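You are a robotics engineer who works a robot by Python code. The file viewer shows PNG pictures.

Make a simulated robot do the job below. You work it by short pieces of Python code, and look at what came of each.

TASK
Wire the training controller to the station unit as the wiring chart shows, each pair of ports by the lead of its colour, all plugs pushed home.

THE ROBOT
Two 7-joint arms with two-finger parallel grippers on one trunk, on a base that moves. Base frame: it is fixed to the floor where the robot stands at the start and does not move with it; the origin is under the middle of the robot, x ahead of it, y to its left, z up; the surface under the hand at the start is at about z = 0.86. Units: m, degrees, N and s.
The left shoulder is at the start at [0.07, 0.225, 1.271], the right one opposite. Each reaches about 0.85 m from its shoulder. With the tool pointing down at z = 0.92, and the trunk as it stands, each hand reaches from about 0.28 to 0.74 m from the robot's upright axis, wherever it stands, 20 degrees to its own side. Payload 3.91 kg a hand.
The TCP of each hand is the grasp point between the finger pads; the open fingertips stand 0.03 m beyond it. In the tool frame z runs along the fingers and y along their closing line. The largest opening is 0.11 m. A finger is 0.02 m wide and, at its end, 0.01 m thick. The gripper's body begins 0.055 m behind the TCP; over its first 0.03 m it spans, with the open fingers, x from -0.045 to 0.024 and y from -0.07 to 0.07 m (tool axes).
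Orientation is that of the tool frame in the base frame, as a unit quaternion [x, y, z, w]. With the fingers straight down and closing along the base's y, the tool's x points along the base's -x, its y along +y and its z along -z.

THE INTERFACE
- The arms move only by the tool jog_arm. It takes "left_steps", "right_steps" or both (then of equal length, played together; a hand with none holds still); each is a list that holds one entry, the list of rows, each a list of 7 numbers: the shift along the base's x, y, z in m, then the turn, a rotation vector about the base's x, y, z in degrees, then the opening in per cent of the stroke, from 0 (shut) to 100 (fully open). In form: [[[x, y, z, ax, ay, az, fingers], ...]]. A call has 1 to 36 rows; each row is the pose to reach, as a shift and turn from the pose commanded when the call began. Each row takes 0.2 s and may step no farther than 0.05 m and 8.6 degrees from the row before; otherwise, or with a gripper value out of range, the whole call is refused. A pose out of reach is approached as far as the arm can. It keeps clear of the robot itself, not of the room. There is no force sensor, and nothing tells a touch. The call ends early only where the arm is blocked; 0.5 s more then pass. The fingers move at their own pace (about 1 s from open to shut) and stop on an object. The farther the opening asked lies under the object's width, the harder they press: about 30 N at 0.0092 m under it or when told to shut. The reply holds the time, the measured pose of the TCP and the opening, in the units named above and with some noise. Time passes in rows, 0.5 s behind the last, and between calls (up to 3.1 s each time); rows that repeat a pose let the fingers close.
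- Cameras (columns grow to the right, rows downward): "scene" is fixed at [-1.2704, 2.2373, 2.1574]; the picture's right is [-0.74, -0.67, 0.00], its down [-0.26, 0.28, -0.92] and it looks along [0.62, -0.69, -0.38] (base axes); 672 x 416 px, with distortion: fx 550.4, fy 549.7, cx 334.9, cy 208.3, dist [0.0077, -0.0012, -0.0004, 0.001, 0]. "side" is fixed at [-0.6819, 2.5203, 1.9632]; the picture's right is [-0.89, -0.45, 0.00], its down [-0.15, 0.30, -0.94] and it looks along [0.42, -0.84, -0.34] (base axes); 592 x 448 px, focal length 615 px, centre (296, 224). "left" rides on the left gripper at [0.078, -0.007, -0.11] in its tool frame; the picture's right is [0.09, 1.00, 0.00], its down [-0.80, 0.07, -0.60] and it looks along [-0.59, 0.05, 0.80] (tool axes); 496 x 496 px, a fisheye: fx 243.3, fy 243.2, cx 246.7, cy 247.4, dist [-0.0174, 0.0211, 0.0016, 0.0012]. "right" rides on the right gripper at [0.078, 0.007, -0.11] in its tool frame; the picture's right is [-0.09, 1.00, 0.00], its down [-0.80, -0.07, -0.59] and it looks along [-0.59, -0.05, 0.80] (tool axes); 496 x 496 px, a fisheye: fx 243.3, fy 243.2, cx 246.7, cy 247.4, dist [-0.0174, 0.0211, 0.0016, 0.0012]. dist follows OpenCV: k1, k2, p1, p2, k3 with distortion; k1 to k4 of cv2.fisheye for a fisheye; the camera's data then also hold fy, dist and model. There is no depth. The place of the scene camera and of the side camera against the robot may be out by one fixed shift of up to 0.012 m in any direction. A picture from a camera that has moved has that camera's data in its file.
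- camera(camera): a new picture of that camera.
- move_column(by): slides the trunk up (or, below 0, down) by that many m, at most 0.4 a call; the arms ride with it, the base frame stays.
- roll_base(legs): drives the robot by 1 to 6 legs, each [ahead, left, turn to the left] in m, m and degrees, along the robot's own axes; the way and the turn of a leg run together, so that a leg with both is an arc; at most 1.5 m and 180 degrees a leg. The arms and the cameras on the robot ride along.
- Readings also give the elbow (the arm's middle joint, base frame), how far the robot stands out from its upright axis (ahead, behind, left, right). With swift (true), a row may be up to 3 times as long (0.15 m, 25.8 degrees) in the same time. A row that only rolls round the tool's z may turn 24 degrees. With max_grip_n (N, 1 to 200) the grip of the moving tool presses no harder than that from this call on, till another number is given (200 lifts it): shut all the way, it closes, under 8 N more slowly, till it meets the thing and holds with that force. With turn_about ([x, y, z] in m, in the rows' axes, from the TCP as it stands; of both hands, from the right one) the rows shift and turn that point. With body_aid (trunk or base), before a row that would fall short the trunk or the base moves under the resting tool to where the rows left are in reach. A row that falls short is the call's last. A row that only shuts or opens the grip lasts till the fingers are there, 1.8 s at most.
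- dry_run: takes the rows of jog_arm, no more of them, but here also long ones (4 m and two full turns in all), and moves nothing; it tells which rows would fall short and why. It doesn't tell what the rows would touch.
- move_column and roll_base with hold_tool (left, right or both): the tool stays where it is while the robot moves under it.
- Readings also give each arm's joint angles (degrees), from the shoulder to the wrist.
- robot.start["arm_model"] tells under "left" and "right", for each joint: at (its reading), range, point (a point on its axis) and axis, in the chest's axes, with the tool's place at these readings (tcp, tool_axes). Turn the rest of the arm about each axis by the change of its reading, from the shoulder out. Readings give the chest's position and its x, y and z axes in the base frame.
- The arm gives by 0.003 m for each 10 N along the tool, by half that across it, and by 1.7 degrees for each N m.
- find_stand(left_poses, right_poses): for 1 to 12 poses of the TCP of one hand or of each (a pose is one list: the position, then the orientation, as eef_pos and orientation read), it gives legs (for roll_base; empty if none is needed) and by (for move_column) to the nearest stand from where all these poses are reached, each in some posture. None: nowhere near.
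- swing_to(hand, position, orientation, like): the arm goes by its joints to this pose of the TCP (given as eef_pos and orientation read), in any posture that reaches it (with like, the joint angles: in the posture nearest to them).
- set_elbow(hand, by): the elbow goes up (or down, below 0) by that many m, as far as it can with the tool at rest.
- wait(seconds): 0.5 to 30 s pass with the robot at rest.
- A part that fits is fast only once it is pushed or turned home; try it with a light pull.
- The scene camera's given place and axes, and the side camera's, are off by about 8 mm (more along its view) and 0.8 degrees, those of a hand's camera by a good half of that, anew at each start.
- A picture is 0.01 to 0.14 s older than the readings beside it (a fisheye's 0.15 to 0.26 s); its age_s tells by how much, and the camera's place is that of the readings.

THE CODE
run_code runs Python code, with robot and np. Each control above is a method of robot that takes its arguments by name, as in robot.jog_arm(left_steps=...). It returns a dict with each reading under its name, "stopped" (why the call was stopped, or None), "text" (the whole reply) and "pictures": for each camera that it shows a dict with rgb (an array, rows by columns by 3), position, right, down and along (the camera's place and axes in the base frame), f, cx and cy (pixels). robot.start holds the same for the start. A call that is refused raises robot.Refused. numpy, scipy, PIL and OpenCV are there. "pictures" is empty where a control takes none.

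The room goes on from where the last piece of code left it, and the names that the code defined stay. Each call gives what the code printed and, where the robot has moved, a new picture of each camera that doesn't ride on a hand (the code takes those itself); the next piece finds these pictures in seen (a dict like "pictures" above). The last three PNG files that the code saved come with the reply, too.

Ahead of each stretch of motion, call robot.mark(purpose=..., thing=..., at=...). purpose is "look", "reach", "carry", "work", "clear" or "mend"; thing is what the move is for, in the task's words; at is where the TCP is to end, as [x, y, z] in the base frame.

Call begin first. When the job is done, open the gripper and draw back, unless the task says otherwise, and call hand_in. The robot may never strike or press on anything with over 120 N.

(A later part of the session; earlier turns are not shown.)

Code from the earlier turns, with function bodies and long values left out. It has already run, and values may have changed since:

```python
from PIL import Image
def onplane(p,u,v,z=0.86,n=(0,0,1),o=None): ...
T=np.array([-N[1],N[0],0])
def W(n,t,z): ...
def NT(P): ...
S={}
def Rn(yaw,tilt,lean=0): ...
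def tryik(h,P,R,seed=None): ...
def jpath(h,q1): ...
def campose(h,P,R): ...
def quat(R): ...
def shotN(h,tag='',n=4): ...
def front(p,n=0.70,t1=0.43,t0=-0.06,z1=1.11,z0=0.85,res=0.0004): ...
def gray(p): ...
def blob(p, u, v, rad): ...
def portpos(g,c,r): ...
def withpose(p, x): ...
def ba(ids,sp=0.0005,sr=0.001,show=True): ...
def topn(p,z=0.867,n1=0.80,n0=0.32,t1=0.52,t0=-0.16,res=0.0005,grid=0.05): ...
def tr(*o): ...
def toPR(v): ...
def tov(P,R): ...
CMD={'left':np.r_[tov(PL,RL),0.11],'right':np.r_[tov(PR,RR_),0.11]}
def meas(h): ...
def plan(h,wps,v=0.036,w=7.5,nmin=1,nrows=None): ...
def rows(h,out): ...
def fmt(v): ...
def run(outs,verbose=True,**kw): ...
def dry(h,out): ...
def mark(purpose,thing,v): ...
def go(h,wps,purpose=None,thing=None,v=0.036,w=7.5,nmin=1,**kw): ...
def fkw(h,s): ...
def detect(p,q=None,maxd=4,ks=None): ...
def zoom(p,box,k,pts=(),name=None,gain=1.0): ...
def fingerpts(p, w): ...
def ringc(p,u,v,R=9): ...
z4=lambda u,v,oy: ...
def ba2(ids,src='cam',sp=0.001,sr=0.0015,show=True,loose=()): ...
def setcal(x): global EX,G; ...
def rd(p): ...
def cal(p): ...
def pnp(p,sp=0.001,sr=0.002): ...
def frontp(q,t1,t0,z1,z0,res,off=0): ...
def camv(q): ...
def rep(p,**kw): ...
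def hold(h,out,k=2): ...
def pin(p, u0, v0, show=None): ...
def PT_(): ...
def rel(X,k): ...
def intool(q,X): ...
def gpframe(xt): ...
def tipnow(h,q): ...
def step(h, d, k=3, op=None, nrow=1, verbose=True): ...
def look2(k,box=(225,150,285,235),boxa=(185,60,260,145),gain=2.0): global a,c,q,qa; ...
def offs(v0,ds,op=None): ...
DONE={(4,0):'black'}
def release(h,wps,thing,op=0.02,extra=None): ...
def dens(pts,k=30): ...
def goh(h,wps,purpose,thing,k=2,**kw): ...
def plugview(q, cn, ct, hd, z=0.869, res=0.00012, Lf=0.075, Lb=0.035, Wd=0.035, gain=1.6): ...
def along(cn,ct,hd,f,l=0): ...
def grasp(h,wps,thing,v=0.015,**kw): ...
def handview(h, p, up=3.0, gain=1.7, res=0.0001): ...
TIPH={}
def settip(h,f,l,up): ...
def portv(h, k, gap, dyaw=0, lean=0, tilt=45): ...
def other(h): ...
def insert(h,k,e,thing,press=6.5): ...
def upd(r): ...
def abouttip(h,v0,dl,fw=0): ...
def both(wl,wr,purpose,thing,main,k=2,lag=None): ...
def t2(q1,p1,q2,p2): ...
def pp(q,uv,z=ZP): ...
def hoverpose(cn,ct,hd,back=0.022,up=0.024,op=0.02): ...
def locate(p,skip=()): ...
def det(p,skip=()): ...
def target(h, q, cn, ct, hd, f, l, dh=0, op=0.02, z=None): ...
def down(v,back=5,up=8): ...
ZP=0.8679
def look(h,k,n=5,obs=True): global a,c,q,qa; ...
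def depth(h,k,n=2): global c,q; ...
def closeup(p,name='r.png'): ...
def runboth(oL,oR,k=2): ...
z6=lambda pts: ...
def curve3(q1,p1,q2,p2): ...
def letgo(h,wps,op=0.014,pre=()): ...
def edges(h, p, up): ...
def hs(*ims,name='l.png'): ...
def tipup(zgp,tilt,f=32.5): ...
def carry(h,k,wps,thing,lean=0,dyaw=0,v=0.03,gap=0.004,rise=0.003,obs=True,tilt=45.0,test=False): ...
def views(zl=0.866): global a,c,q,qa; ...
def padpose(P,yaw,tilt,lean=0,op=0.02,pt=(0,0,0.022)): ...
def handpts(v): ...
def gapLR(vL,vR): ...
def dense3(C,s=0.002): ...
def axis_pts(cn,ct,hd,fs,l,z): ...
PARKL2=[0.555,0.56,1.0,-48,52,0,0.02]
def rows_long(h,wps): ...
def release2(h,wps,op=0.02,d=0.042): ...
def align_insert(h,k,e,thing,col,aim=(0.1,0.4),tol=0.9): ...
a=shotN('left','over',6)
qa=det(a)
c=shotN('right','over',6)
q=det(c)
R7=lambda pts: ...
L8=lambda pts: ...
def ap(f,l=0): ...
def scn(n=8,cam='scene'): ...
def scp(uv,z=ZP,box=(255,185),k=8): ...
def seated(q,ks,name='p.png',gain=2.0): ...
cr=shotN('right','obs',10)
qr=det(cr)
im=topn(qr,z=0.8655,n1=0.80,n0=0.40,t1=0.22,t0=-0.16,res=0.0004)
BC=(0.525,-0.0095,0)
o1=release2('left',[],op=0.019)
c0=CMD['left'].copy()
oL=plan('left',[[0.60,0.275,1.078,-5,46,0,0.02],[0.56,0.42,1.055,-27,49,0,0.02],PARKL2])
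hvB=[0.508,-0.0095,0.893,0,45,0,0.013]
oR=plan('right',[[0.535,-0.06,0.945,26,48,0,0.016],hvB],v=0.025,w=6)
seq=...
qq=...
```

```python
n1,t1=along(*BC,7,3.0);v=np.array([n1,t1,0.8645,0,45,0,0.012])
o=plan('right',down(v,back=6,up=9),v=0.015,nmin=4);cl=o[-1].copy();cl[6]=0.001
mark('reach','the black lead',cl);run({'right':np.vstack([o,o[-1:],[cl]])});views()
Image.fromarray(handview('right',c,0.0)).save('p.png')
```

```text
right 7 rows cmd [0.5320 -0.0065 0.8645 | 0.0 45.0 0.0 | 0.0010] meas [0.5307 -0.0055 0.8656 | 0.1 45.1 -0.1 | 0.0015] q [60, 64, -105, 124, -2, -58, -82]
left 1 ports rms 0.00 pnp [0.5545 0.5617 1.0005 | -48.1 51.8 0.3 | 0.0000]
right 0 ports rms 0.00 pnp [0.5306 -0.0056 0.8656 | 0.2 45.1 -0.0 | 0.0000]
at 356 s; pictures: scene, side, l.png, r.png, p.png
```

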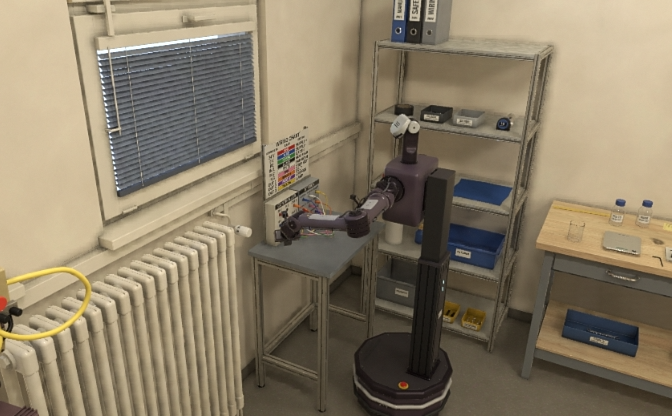

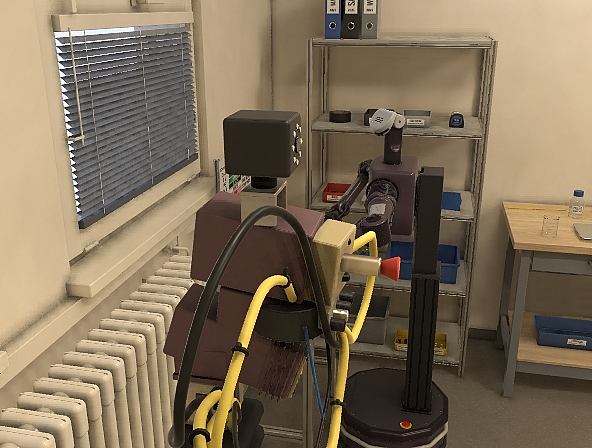

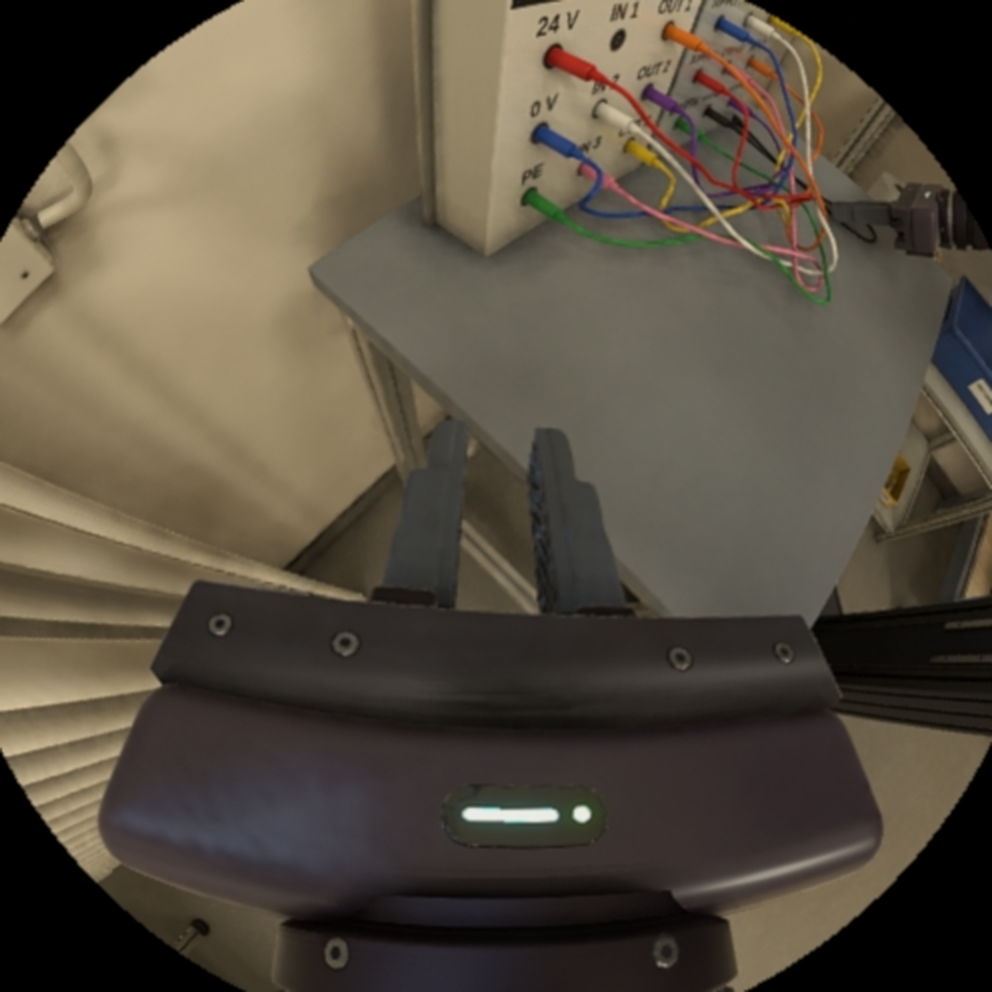

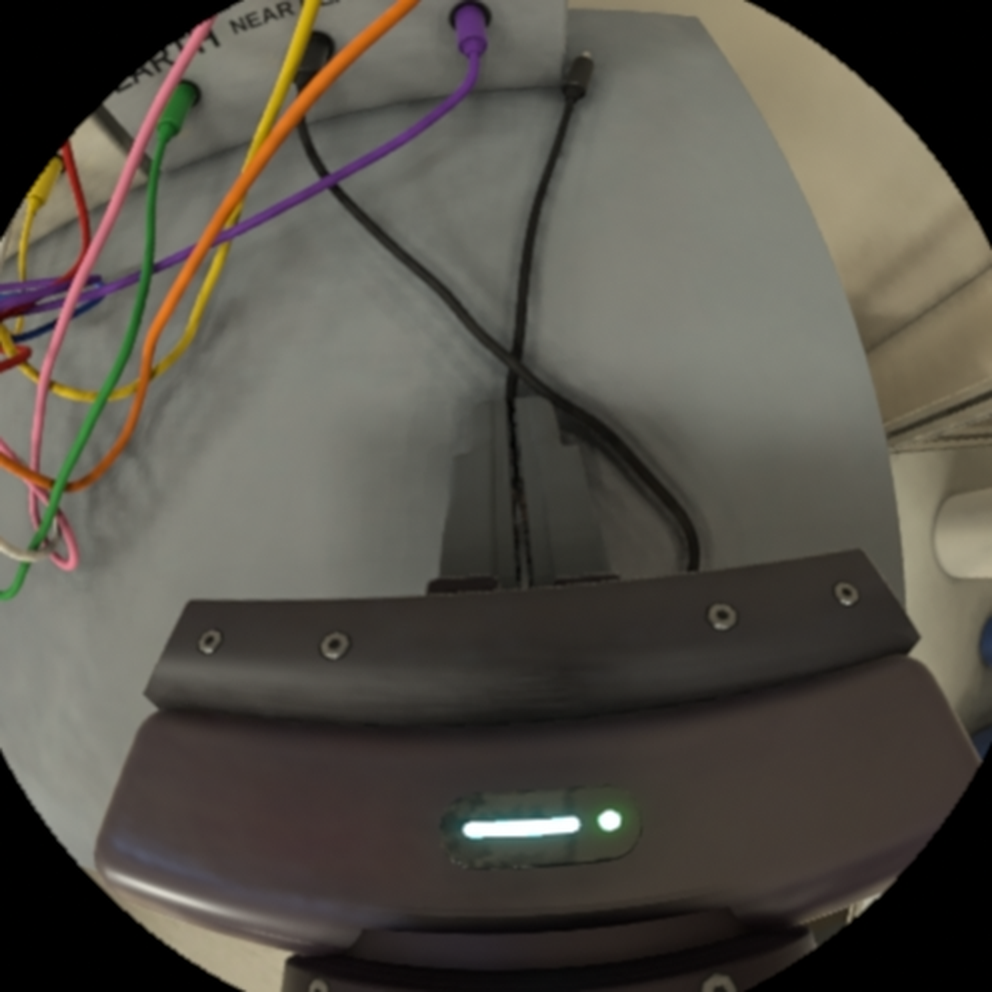

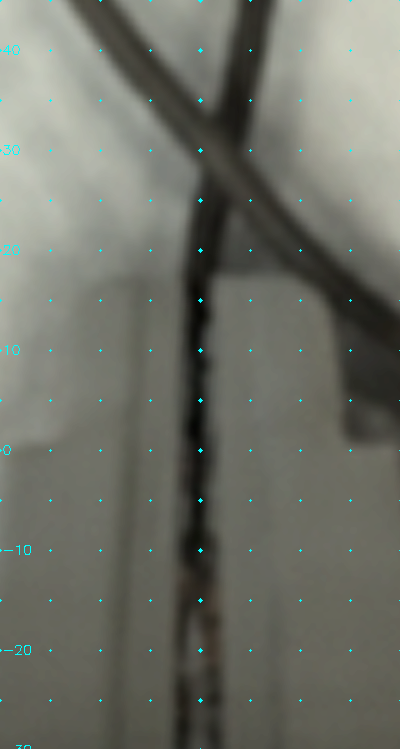

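```python
oR=plan('right',[[0.515,-0.004,0.915,4,45,0,0.001],[0.495,0.015,1.015,32,45,0,0.001],[0.480,0.055,1.075,68,45,0,0.001],[0.465,0.095,1.088,90,45,0,0.001]],v=0.022,w=6)
t_=dry('right',oR);print(len(oR),t_)
if 'every row' in t_:
    mark('carry','the black lead',oR[-1]);run({'right':hold('right',oR,2)});views()
    zoom(a,(320,0,496,176),6,name='p.png',gain=1.5)
```

```text
19 every row is in reach
right 21 rows cmd [0.4650 0.0950 1.0880 | 90.0 45.0 0.0 | 0.0010] meas [0.4654 0.0943 1.0878 | 90.1 44.9 0.2 | 0.0014] q [88, 70, -80, 125, -56, 27, -114]
left 1 ports rms 0.01 pnp [0.5552 0.5614 1.0004 | -48.0 51.8 0.3 | 0.0000]
right 1 ports rms 0.00 pnp [0.4653 0.0947 1.0881 | 90.2 44.9 0.2 | 0.0000]
at 362 s; pictures: scene, side, l.png, r.png, p.png
```

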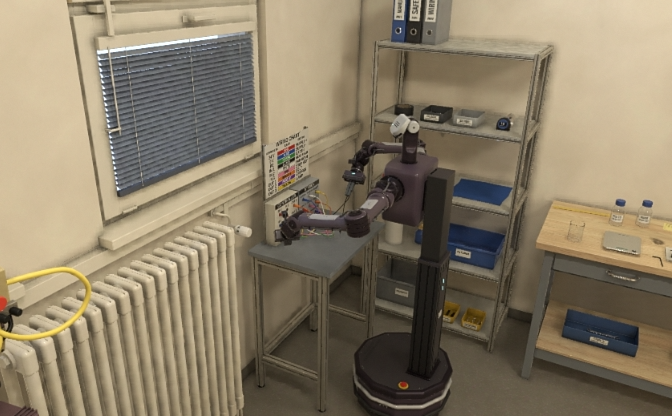

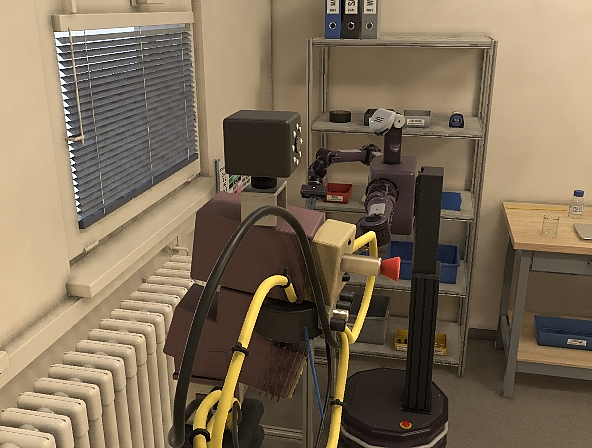

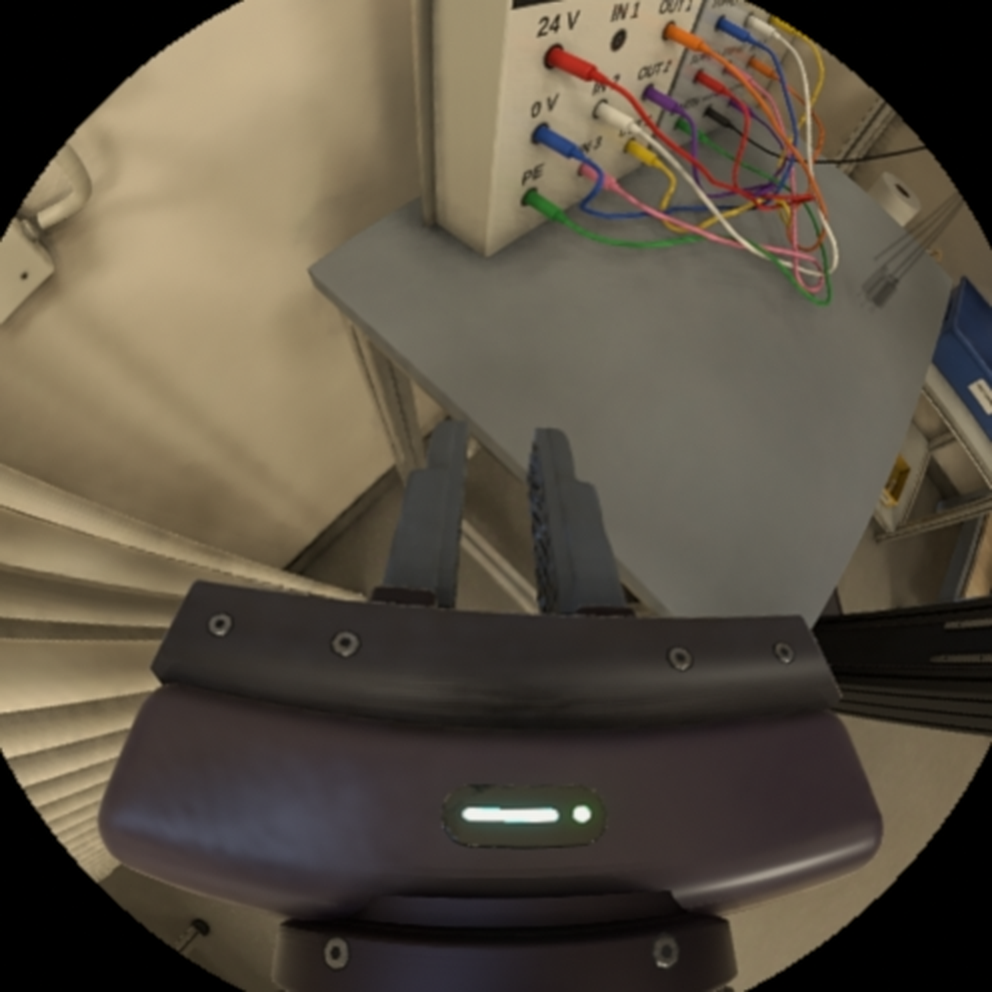

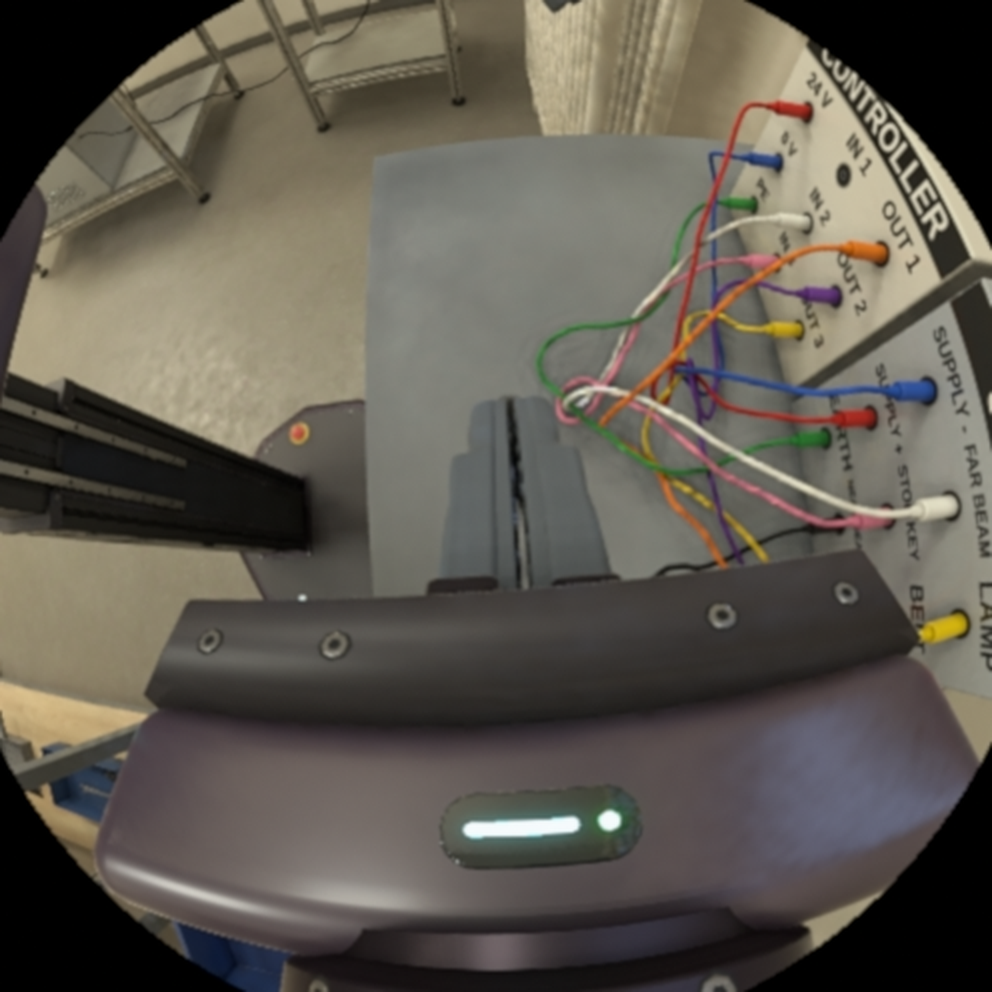

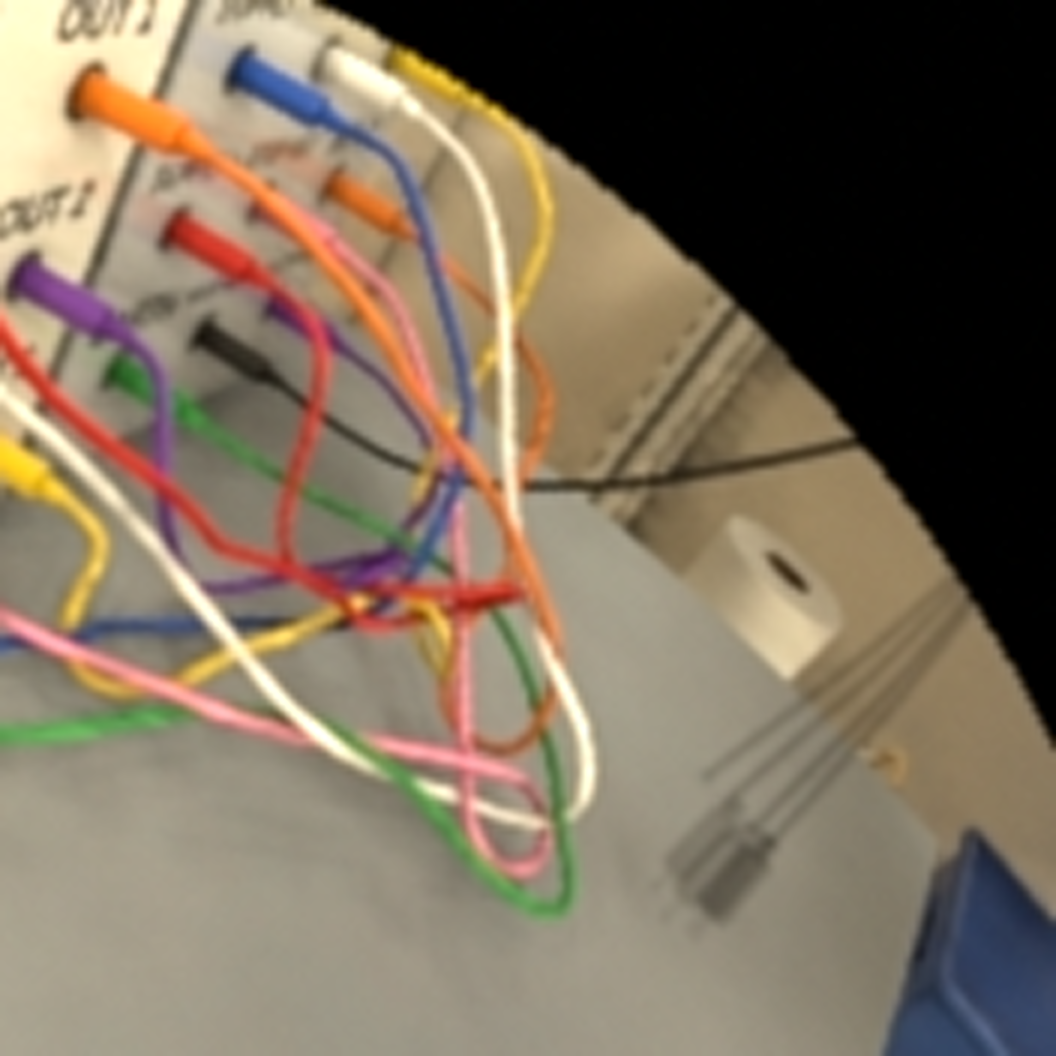

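```python
views(); zoom(a,(380,60,496,176),8,name='l.png',gain=1.5)
sc=scn(6);zoom(sc,(300,160,385,250),10,name='p.png',gain=1.5)
```

```text
left 1 ports rms 0.01 pnp [0.5551 0.5614 1.0003 | -48.0 51.8 0.3 | 0.0000]
right 1 ports rms 0.00 pnp [0.4653 0.0947 1.0881 | 90.2 44.9 0.2 | 0.0000]
at 369 s; pictures: r.png, l.png, p.png
```

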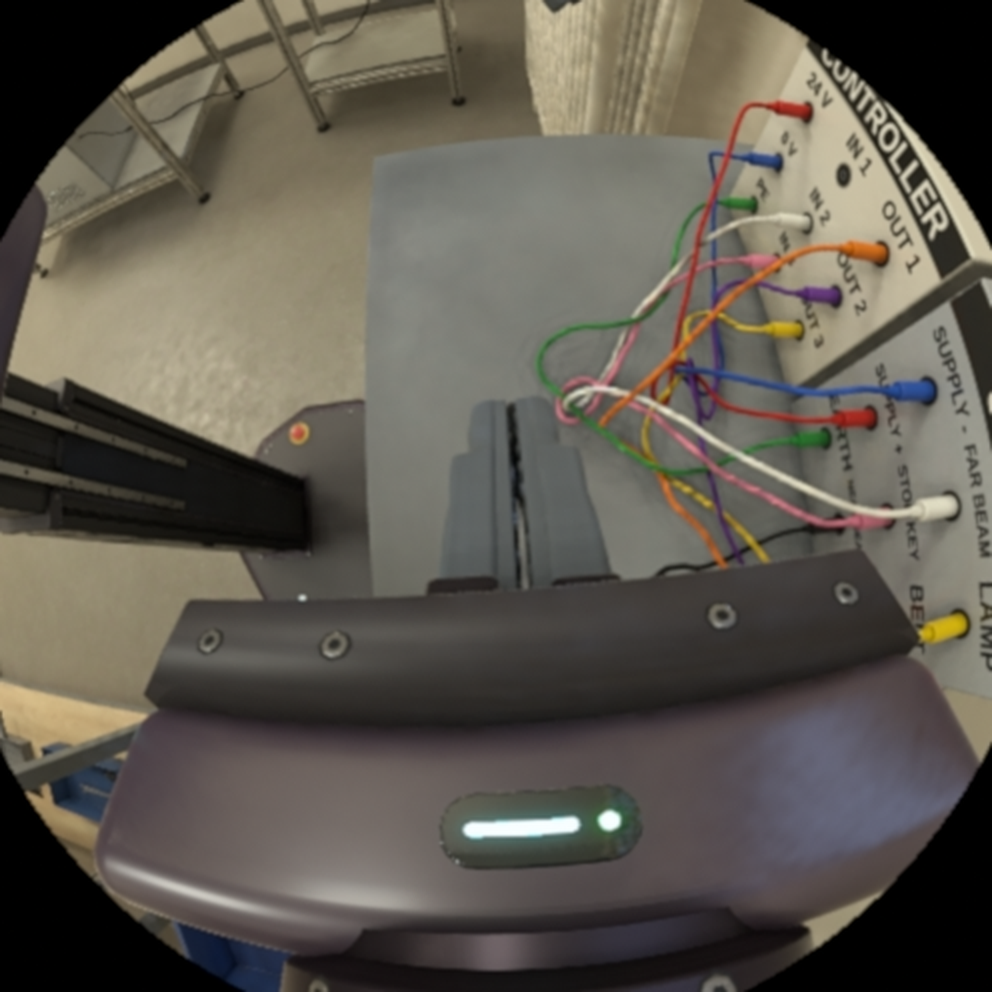

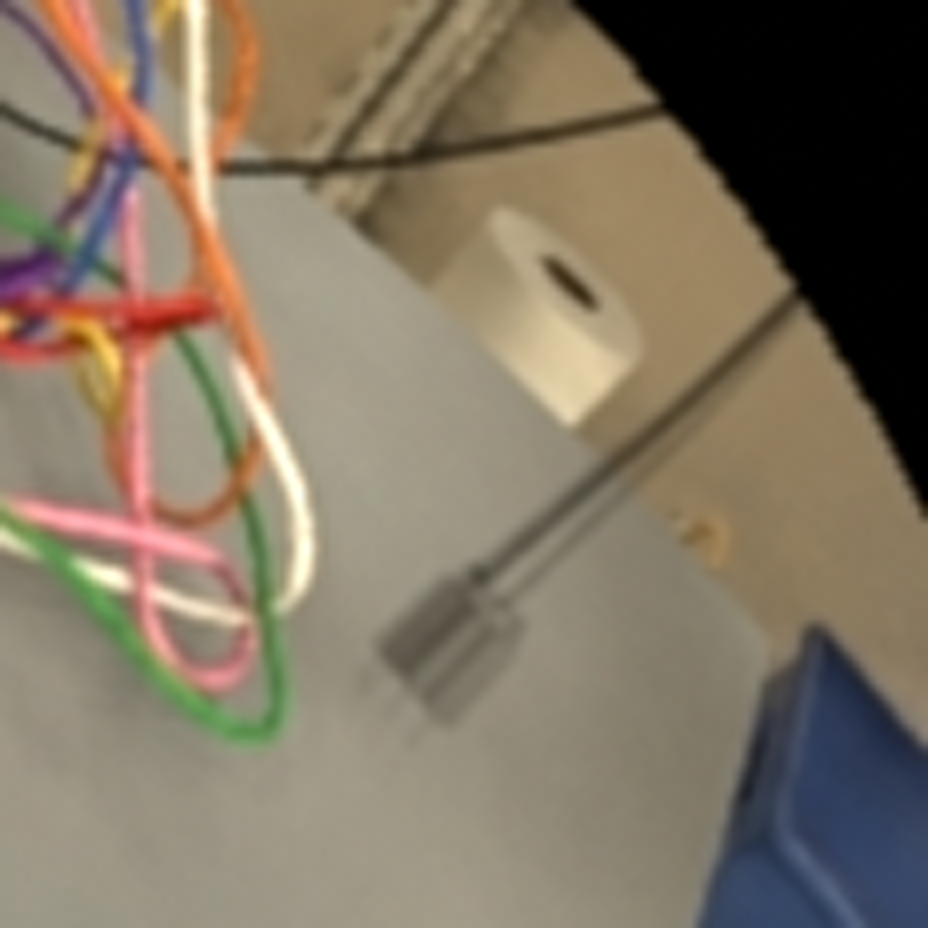

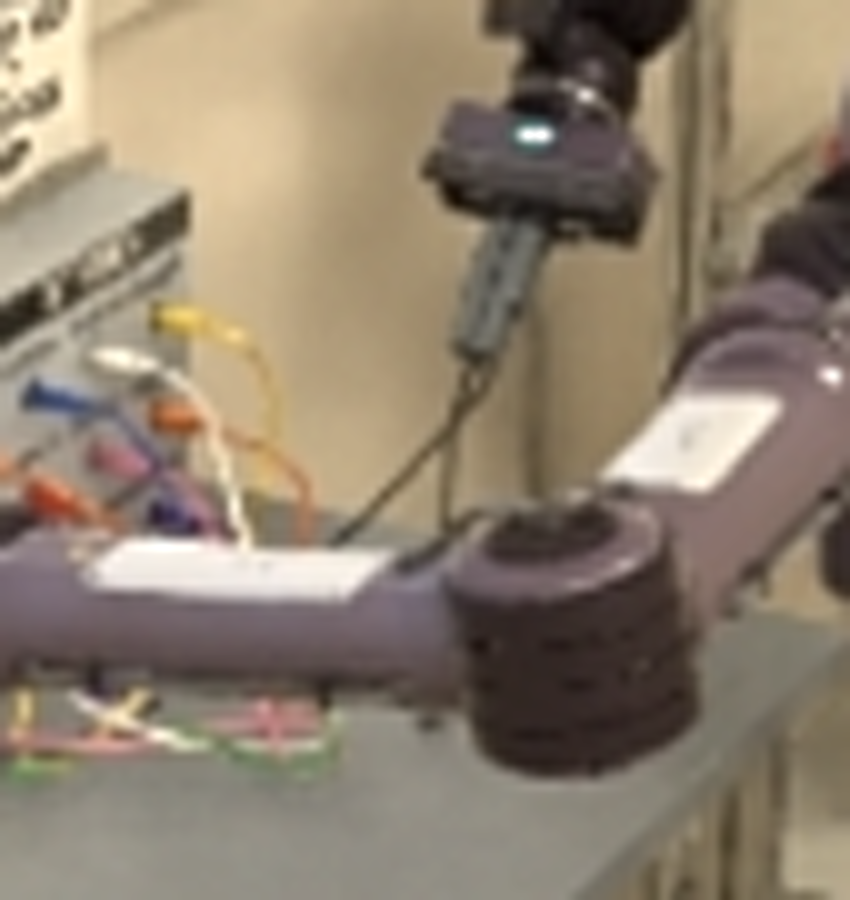

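```python
for tt in (0.10,0.12,0.14):
    print(tt,np.round(NT(onplane(qa,427,147.5,n=T,o=W(0,tt,0))),4))
# nearest leads
for nm,uv in dict(green_tip=(540,360),pinkloop=(562,415),orange=(603,428)).items(): print(nm,np.round(pp(q,uv,0.885),3))
oR=plan('right',[[0.452,0.115,1.075,90,45,0,0.001],[0.45,0.085,1.03,90,45,0,0.001],[0.455,0.005,0.945,92,45,0,0.001],[0.465,-0.07,0.872,93,45,0,0.001]],v=0.025)
print(len(oR),dry('right',oR))
```

```text
0.1 [0.4615 0.1    0.8579]
0.12 [0.4641 0.12   0.8696]
0.14 [0.4668 0.14   0.8812]
green_tip [0.49  0.213 0.885]
pinkloop [0.502 0.167 0.885]
orange [0.532 0.154 0.885]
14 every row is in reach
at 371 s; pictures: scene, side
```

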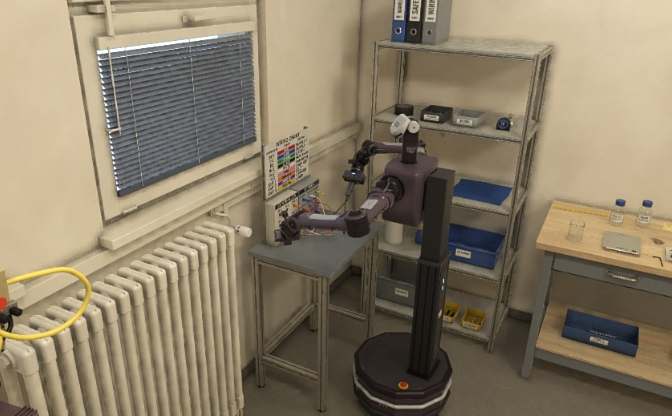

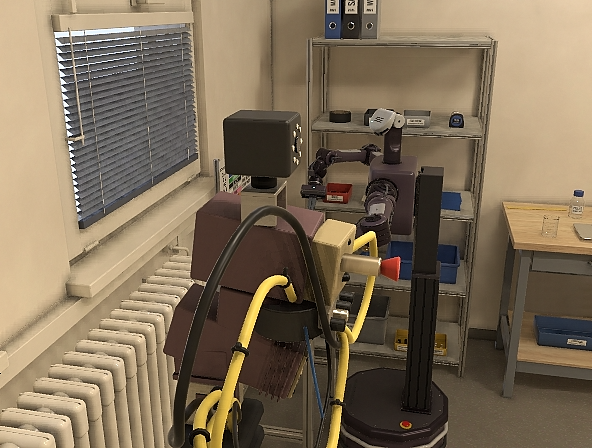

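```python
oR=plan('right',[[0.460,0.072,1.062,90,45,0,0.001],[0.457,0.0,1.012,90,45,0,0.001],[0.460,-0.060,0.940,91,45,0,0.001],[0.465,-0.090,0.872,92,45,0,0.001]],v=0.025)
t_=dry('right',oR);print(len(oR),t_)
if 'every row' in t_:
    mark('carry','the black lead',oR[-1]);run({'right':hold('right',oR,2)});views()
    im=topn(q,z=0.867,n1=0.72,n0=0.36,t1=0.24,t0=-0.16,res=0.0004); Image.fromarray(np.clip(im*1.3,0,255).astype(np.uint8)).save('p.png')
```

```text
14 every row is in reach
right 16 rows cmd [0.4650 -0.0900 0.8720 | 92.0 45.0 0.0 | 0.0010] meas [0.4642 -0.0919 0.8715 | 92.0 44.9 0.3 | 0.0015] q [66, 77, -94, 95, -50, 36, -162]
left 1 ports rms 0.01 pnp [0.5553 0.5600 1.0002 | -48.0 51.8 0.4 | 0.0000]
right 0 ports rms 0.00 pnp [0.4642 -0.0919 0.8715 | 92.1 44.9 0.4 | 0.0000]
at 375 s; pictures: scene, side, l.png, r.png, p.png
```

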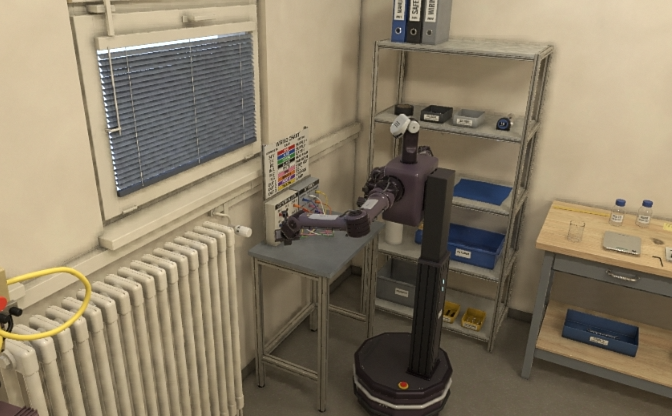

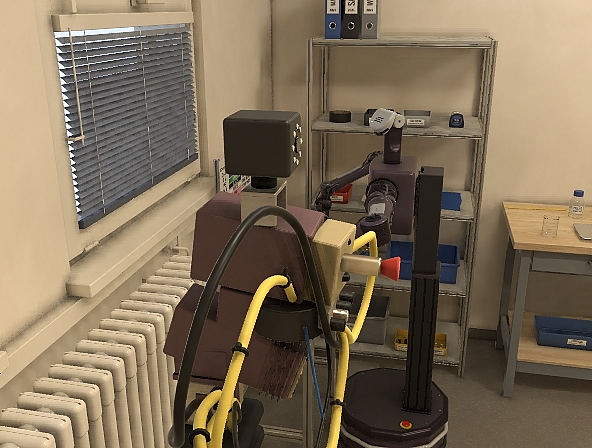

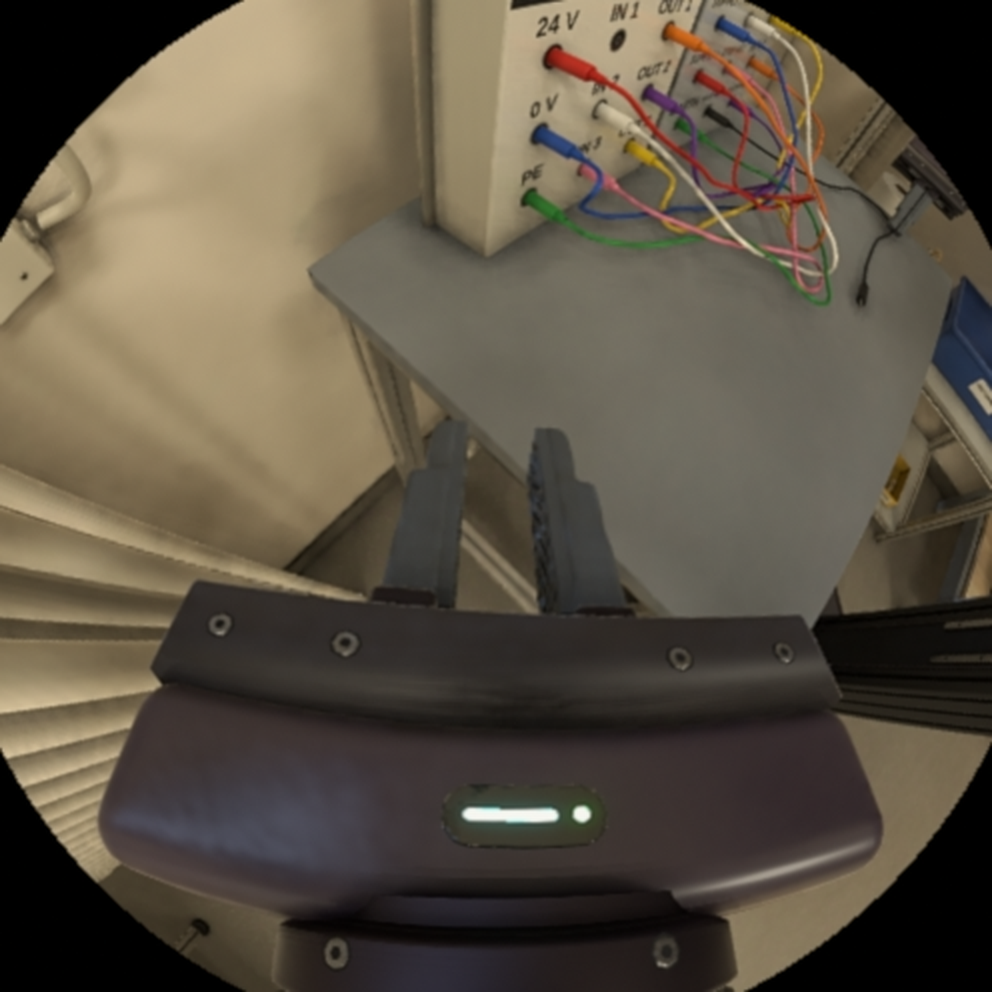

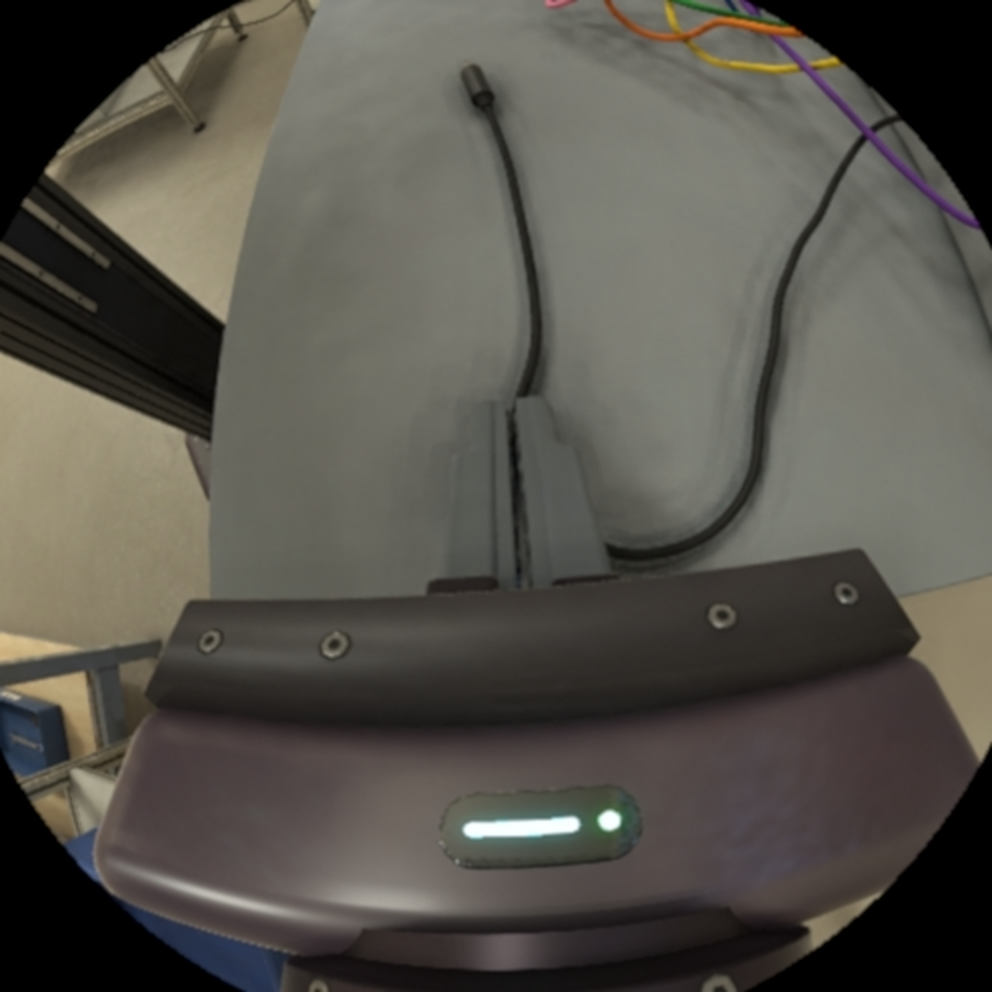

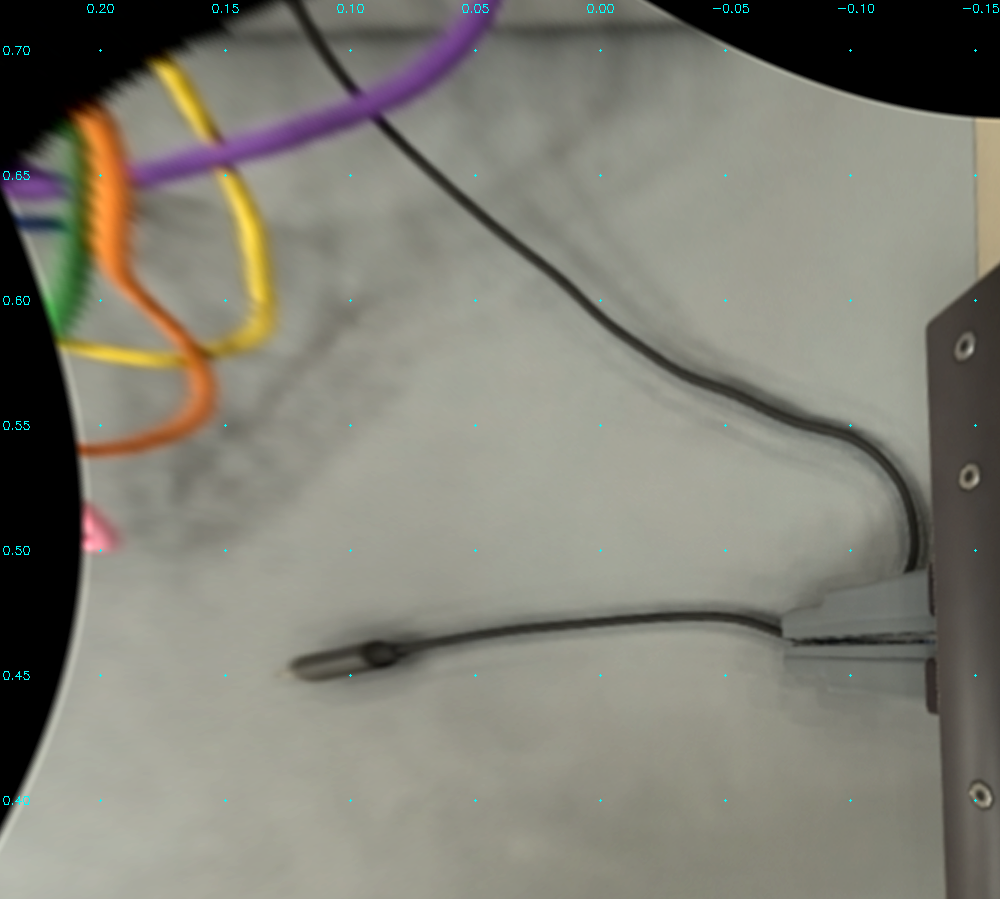

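```python
KC=(0.456,0.096,100)
hv=hoverpose(*KC,back=0.024,up=0.026)
c0=CMD['right'].copy();v=c0.copy();v[6]=0.014
o1=np.vstack([v,v,v+[0,0,0.012,0,0,0,0]])
mark('clear','the black lead',o1[-1]);run({'right':o1})
o=plan('right',[[0.466,-0.06,0.905,93,45,0,0.017],[0.465,0.02,0.905,97,45,0,0.02],hv],v=0.03)
t_=dry('right',o);print(len(o),t_)
if 'every row' in t_:
    mark('reach','the black lead',o[-1]);run({'right':hold('right',o,2)});views()
    Image.fromarray(plugview(q,*KC,z=ZP,Lf=0.05)).save('p.png')
```

```text
right 3 rows cmd [0.4650 -0.0900 0.8840 | 92.0 45.0 0.0 | 0.0140] meas [0.4651 -0.0905 0.8837 | 92.1 45.2 -0.1 | 0.0144] q [70, 78, -97, 97, -50, 36, -161]
8 every row is in reach
right 10 rows cmd [0.4602 0.0724 0.8920 | 100.0 45.0 0.0 | 0.0200] meas [0.4608 0.0735 0.8924 | 100.0 44.9 0.2 | 0.0194] q [70, 62, -96, 107, -46, 23, -146]
left 1 ports rms 0.01 pnp [0.5555 0.5605 1.0000 | -48.0 51.8 0.4 | 0.0000]
right 0 ports rms 0.00 pnp [0.4609 0.0734 0.8924 | 100.1 44.9 0.2 | 0.0000]
at 380 s; pictures: scene, side, l.png, r.png, p.png
```

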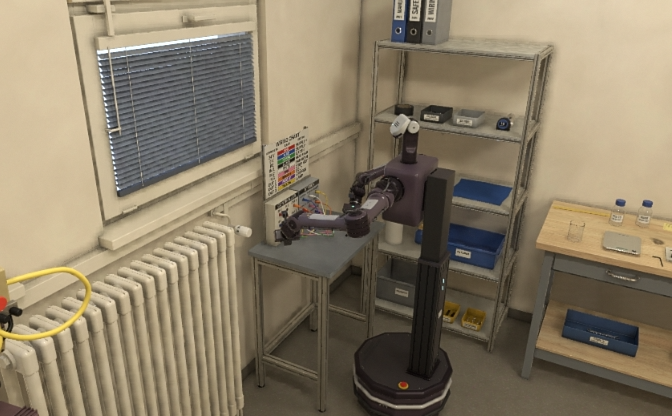

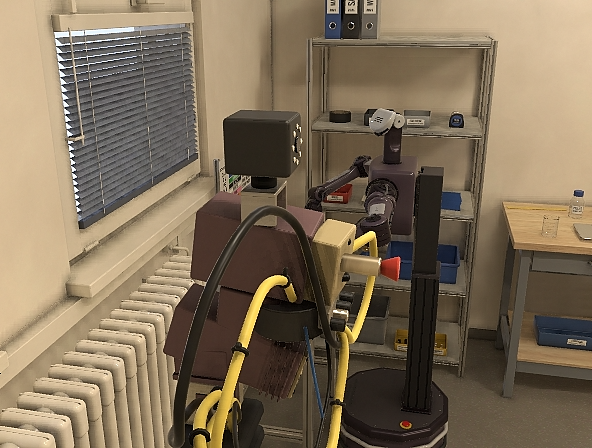

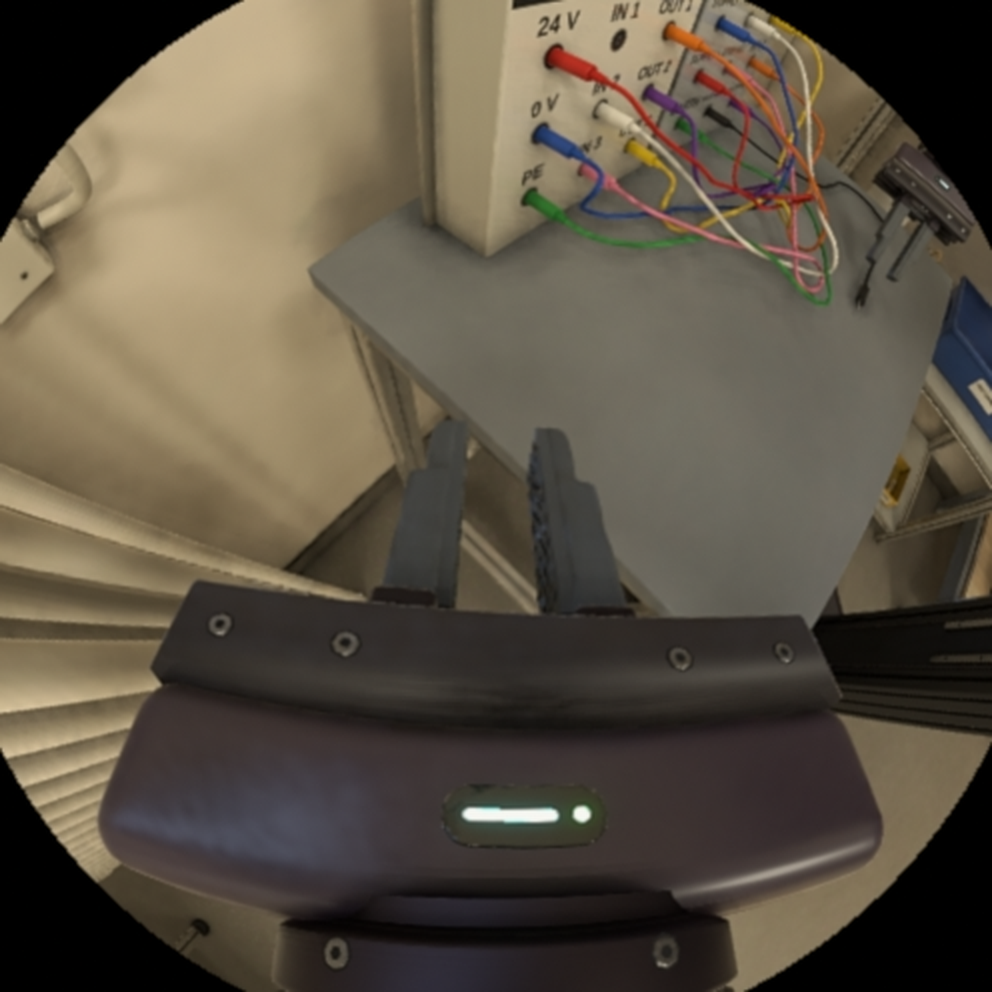

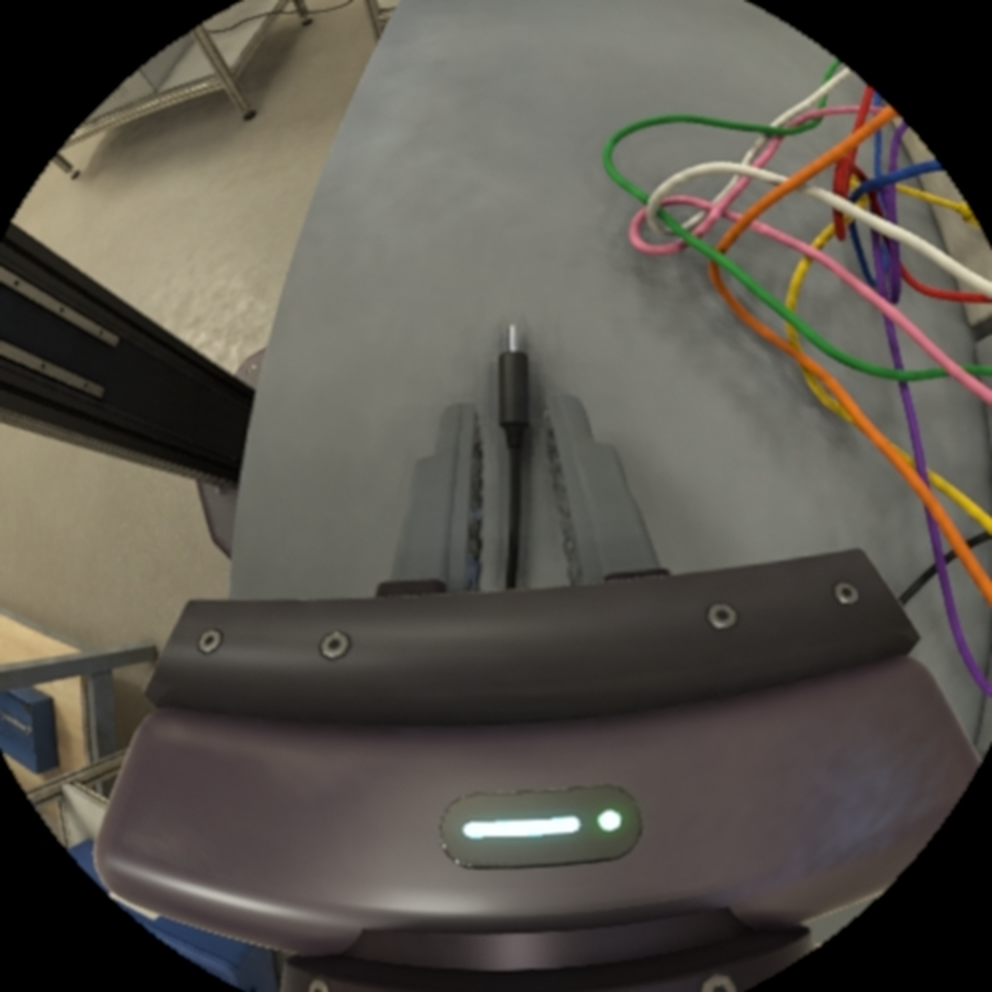

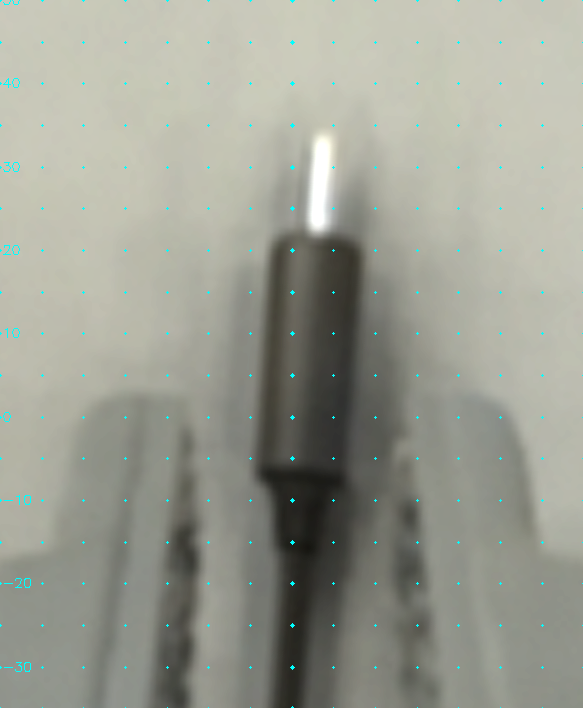

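```python
v=target('right',q,*KC,34.2,-1.6,-4,op=0.02,z=0.8650);print(fmt(v),TIPH)
p,q_=grasp('right',down(v,back=6,up=9),'the black lead',v=0.015)
Image.fromarray(handview('right',p,1.8,gain=2.2)).save('p.png'); views()
```

```text
[0.4569 0.0967 0.8650 | 96.0 45.0 0.0 | 0.0200] {'left': (33.6, -0.1, 1.2), 'right': (34.0, 0.15, 1.9)}
right 7 rows cmd [0.4569 0.0967 0.8650 | 96.0 45.0 0.0 | 0.0000] meas [0.4575 0.0963 0.8660 | 96.1 44.9 0.0 | 0.0109] q [66, 60, -96, 107, -40, 17, -143]
right 0 ports rms 0.00 pnp [0.4576 0.0963 0.8660 | 96.1 44.9 0.0 | 0.0000]
left 1 ports rms 0.01 pnp [0.5557 0.5607 0.9998 | -48.0 51.8 0.3 | 0.0000]
right 0 ports rms 0.00 pnp [0.4576 0.0963 0.8660 | 96.1 44.9 0.0 | 0.0000]
at 382 s; pictures: scene, side, p.png, l.png, r.png
```

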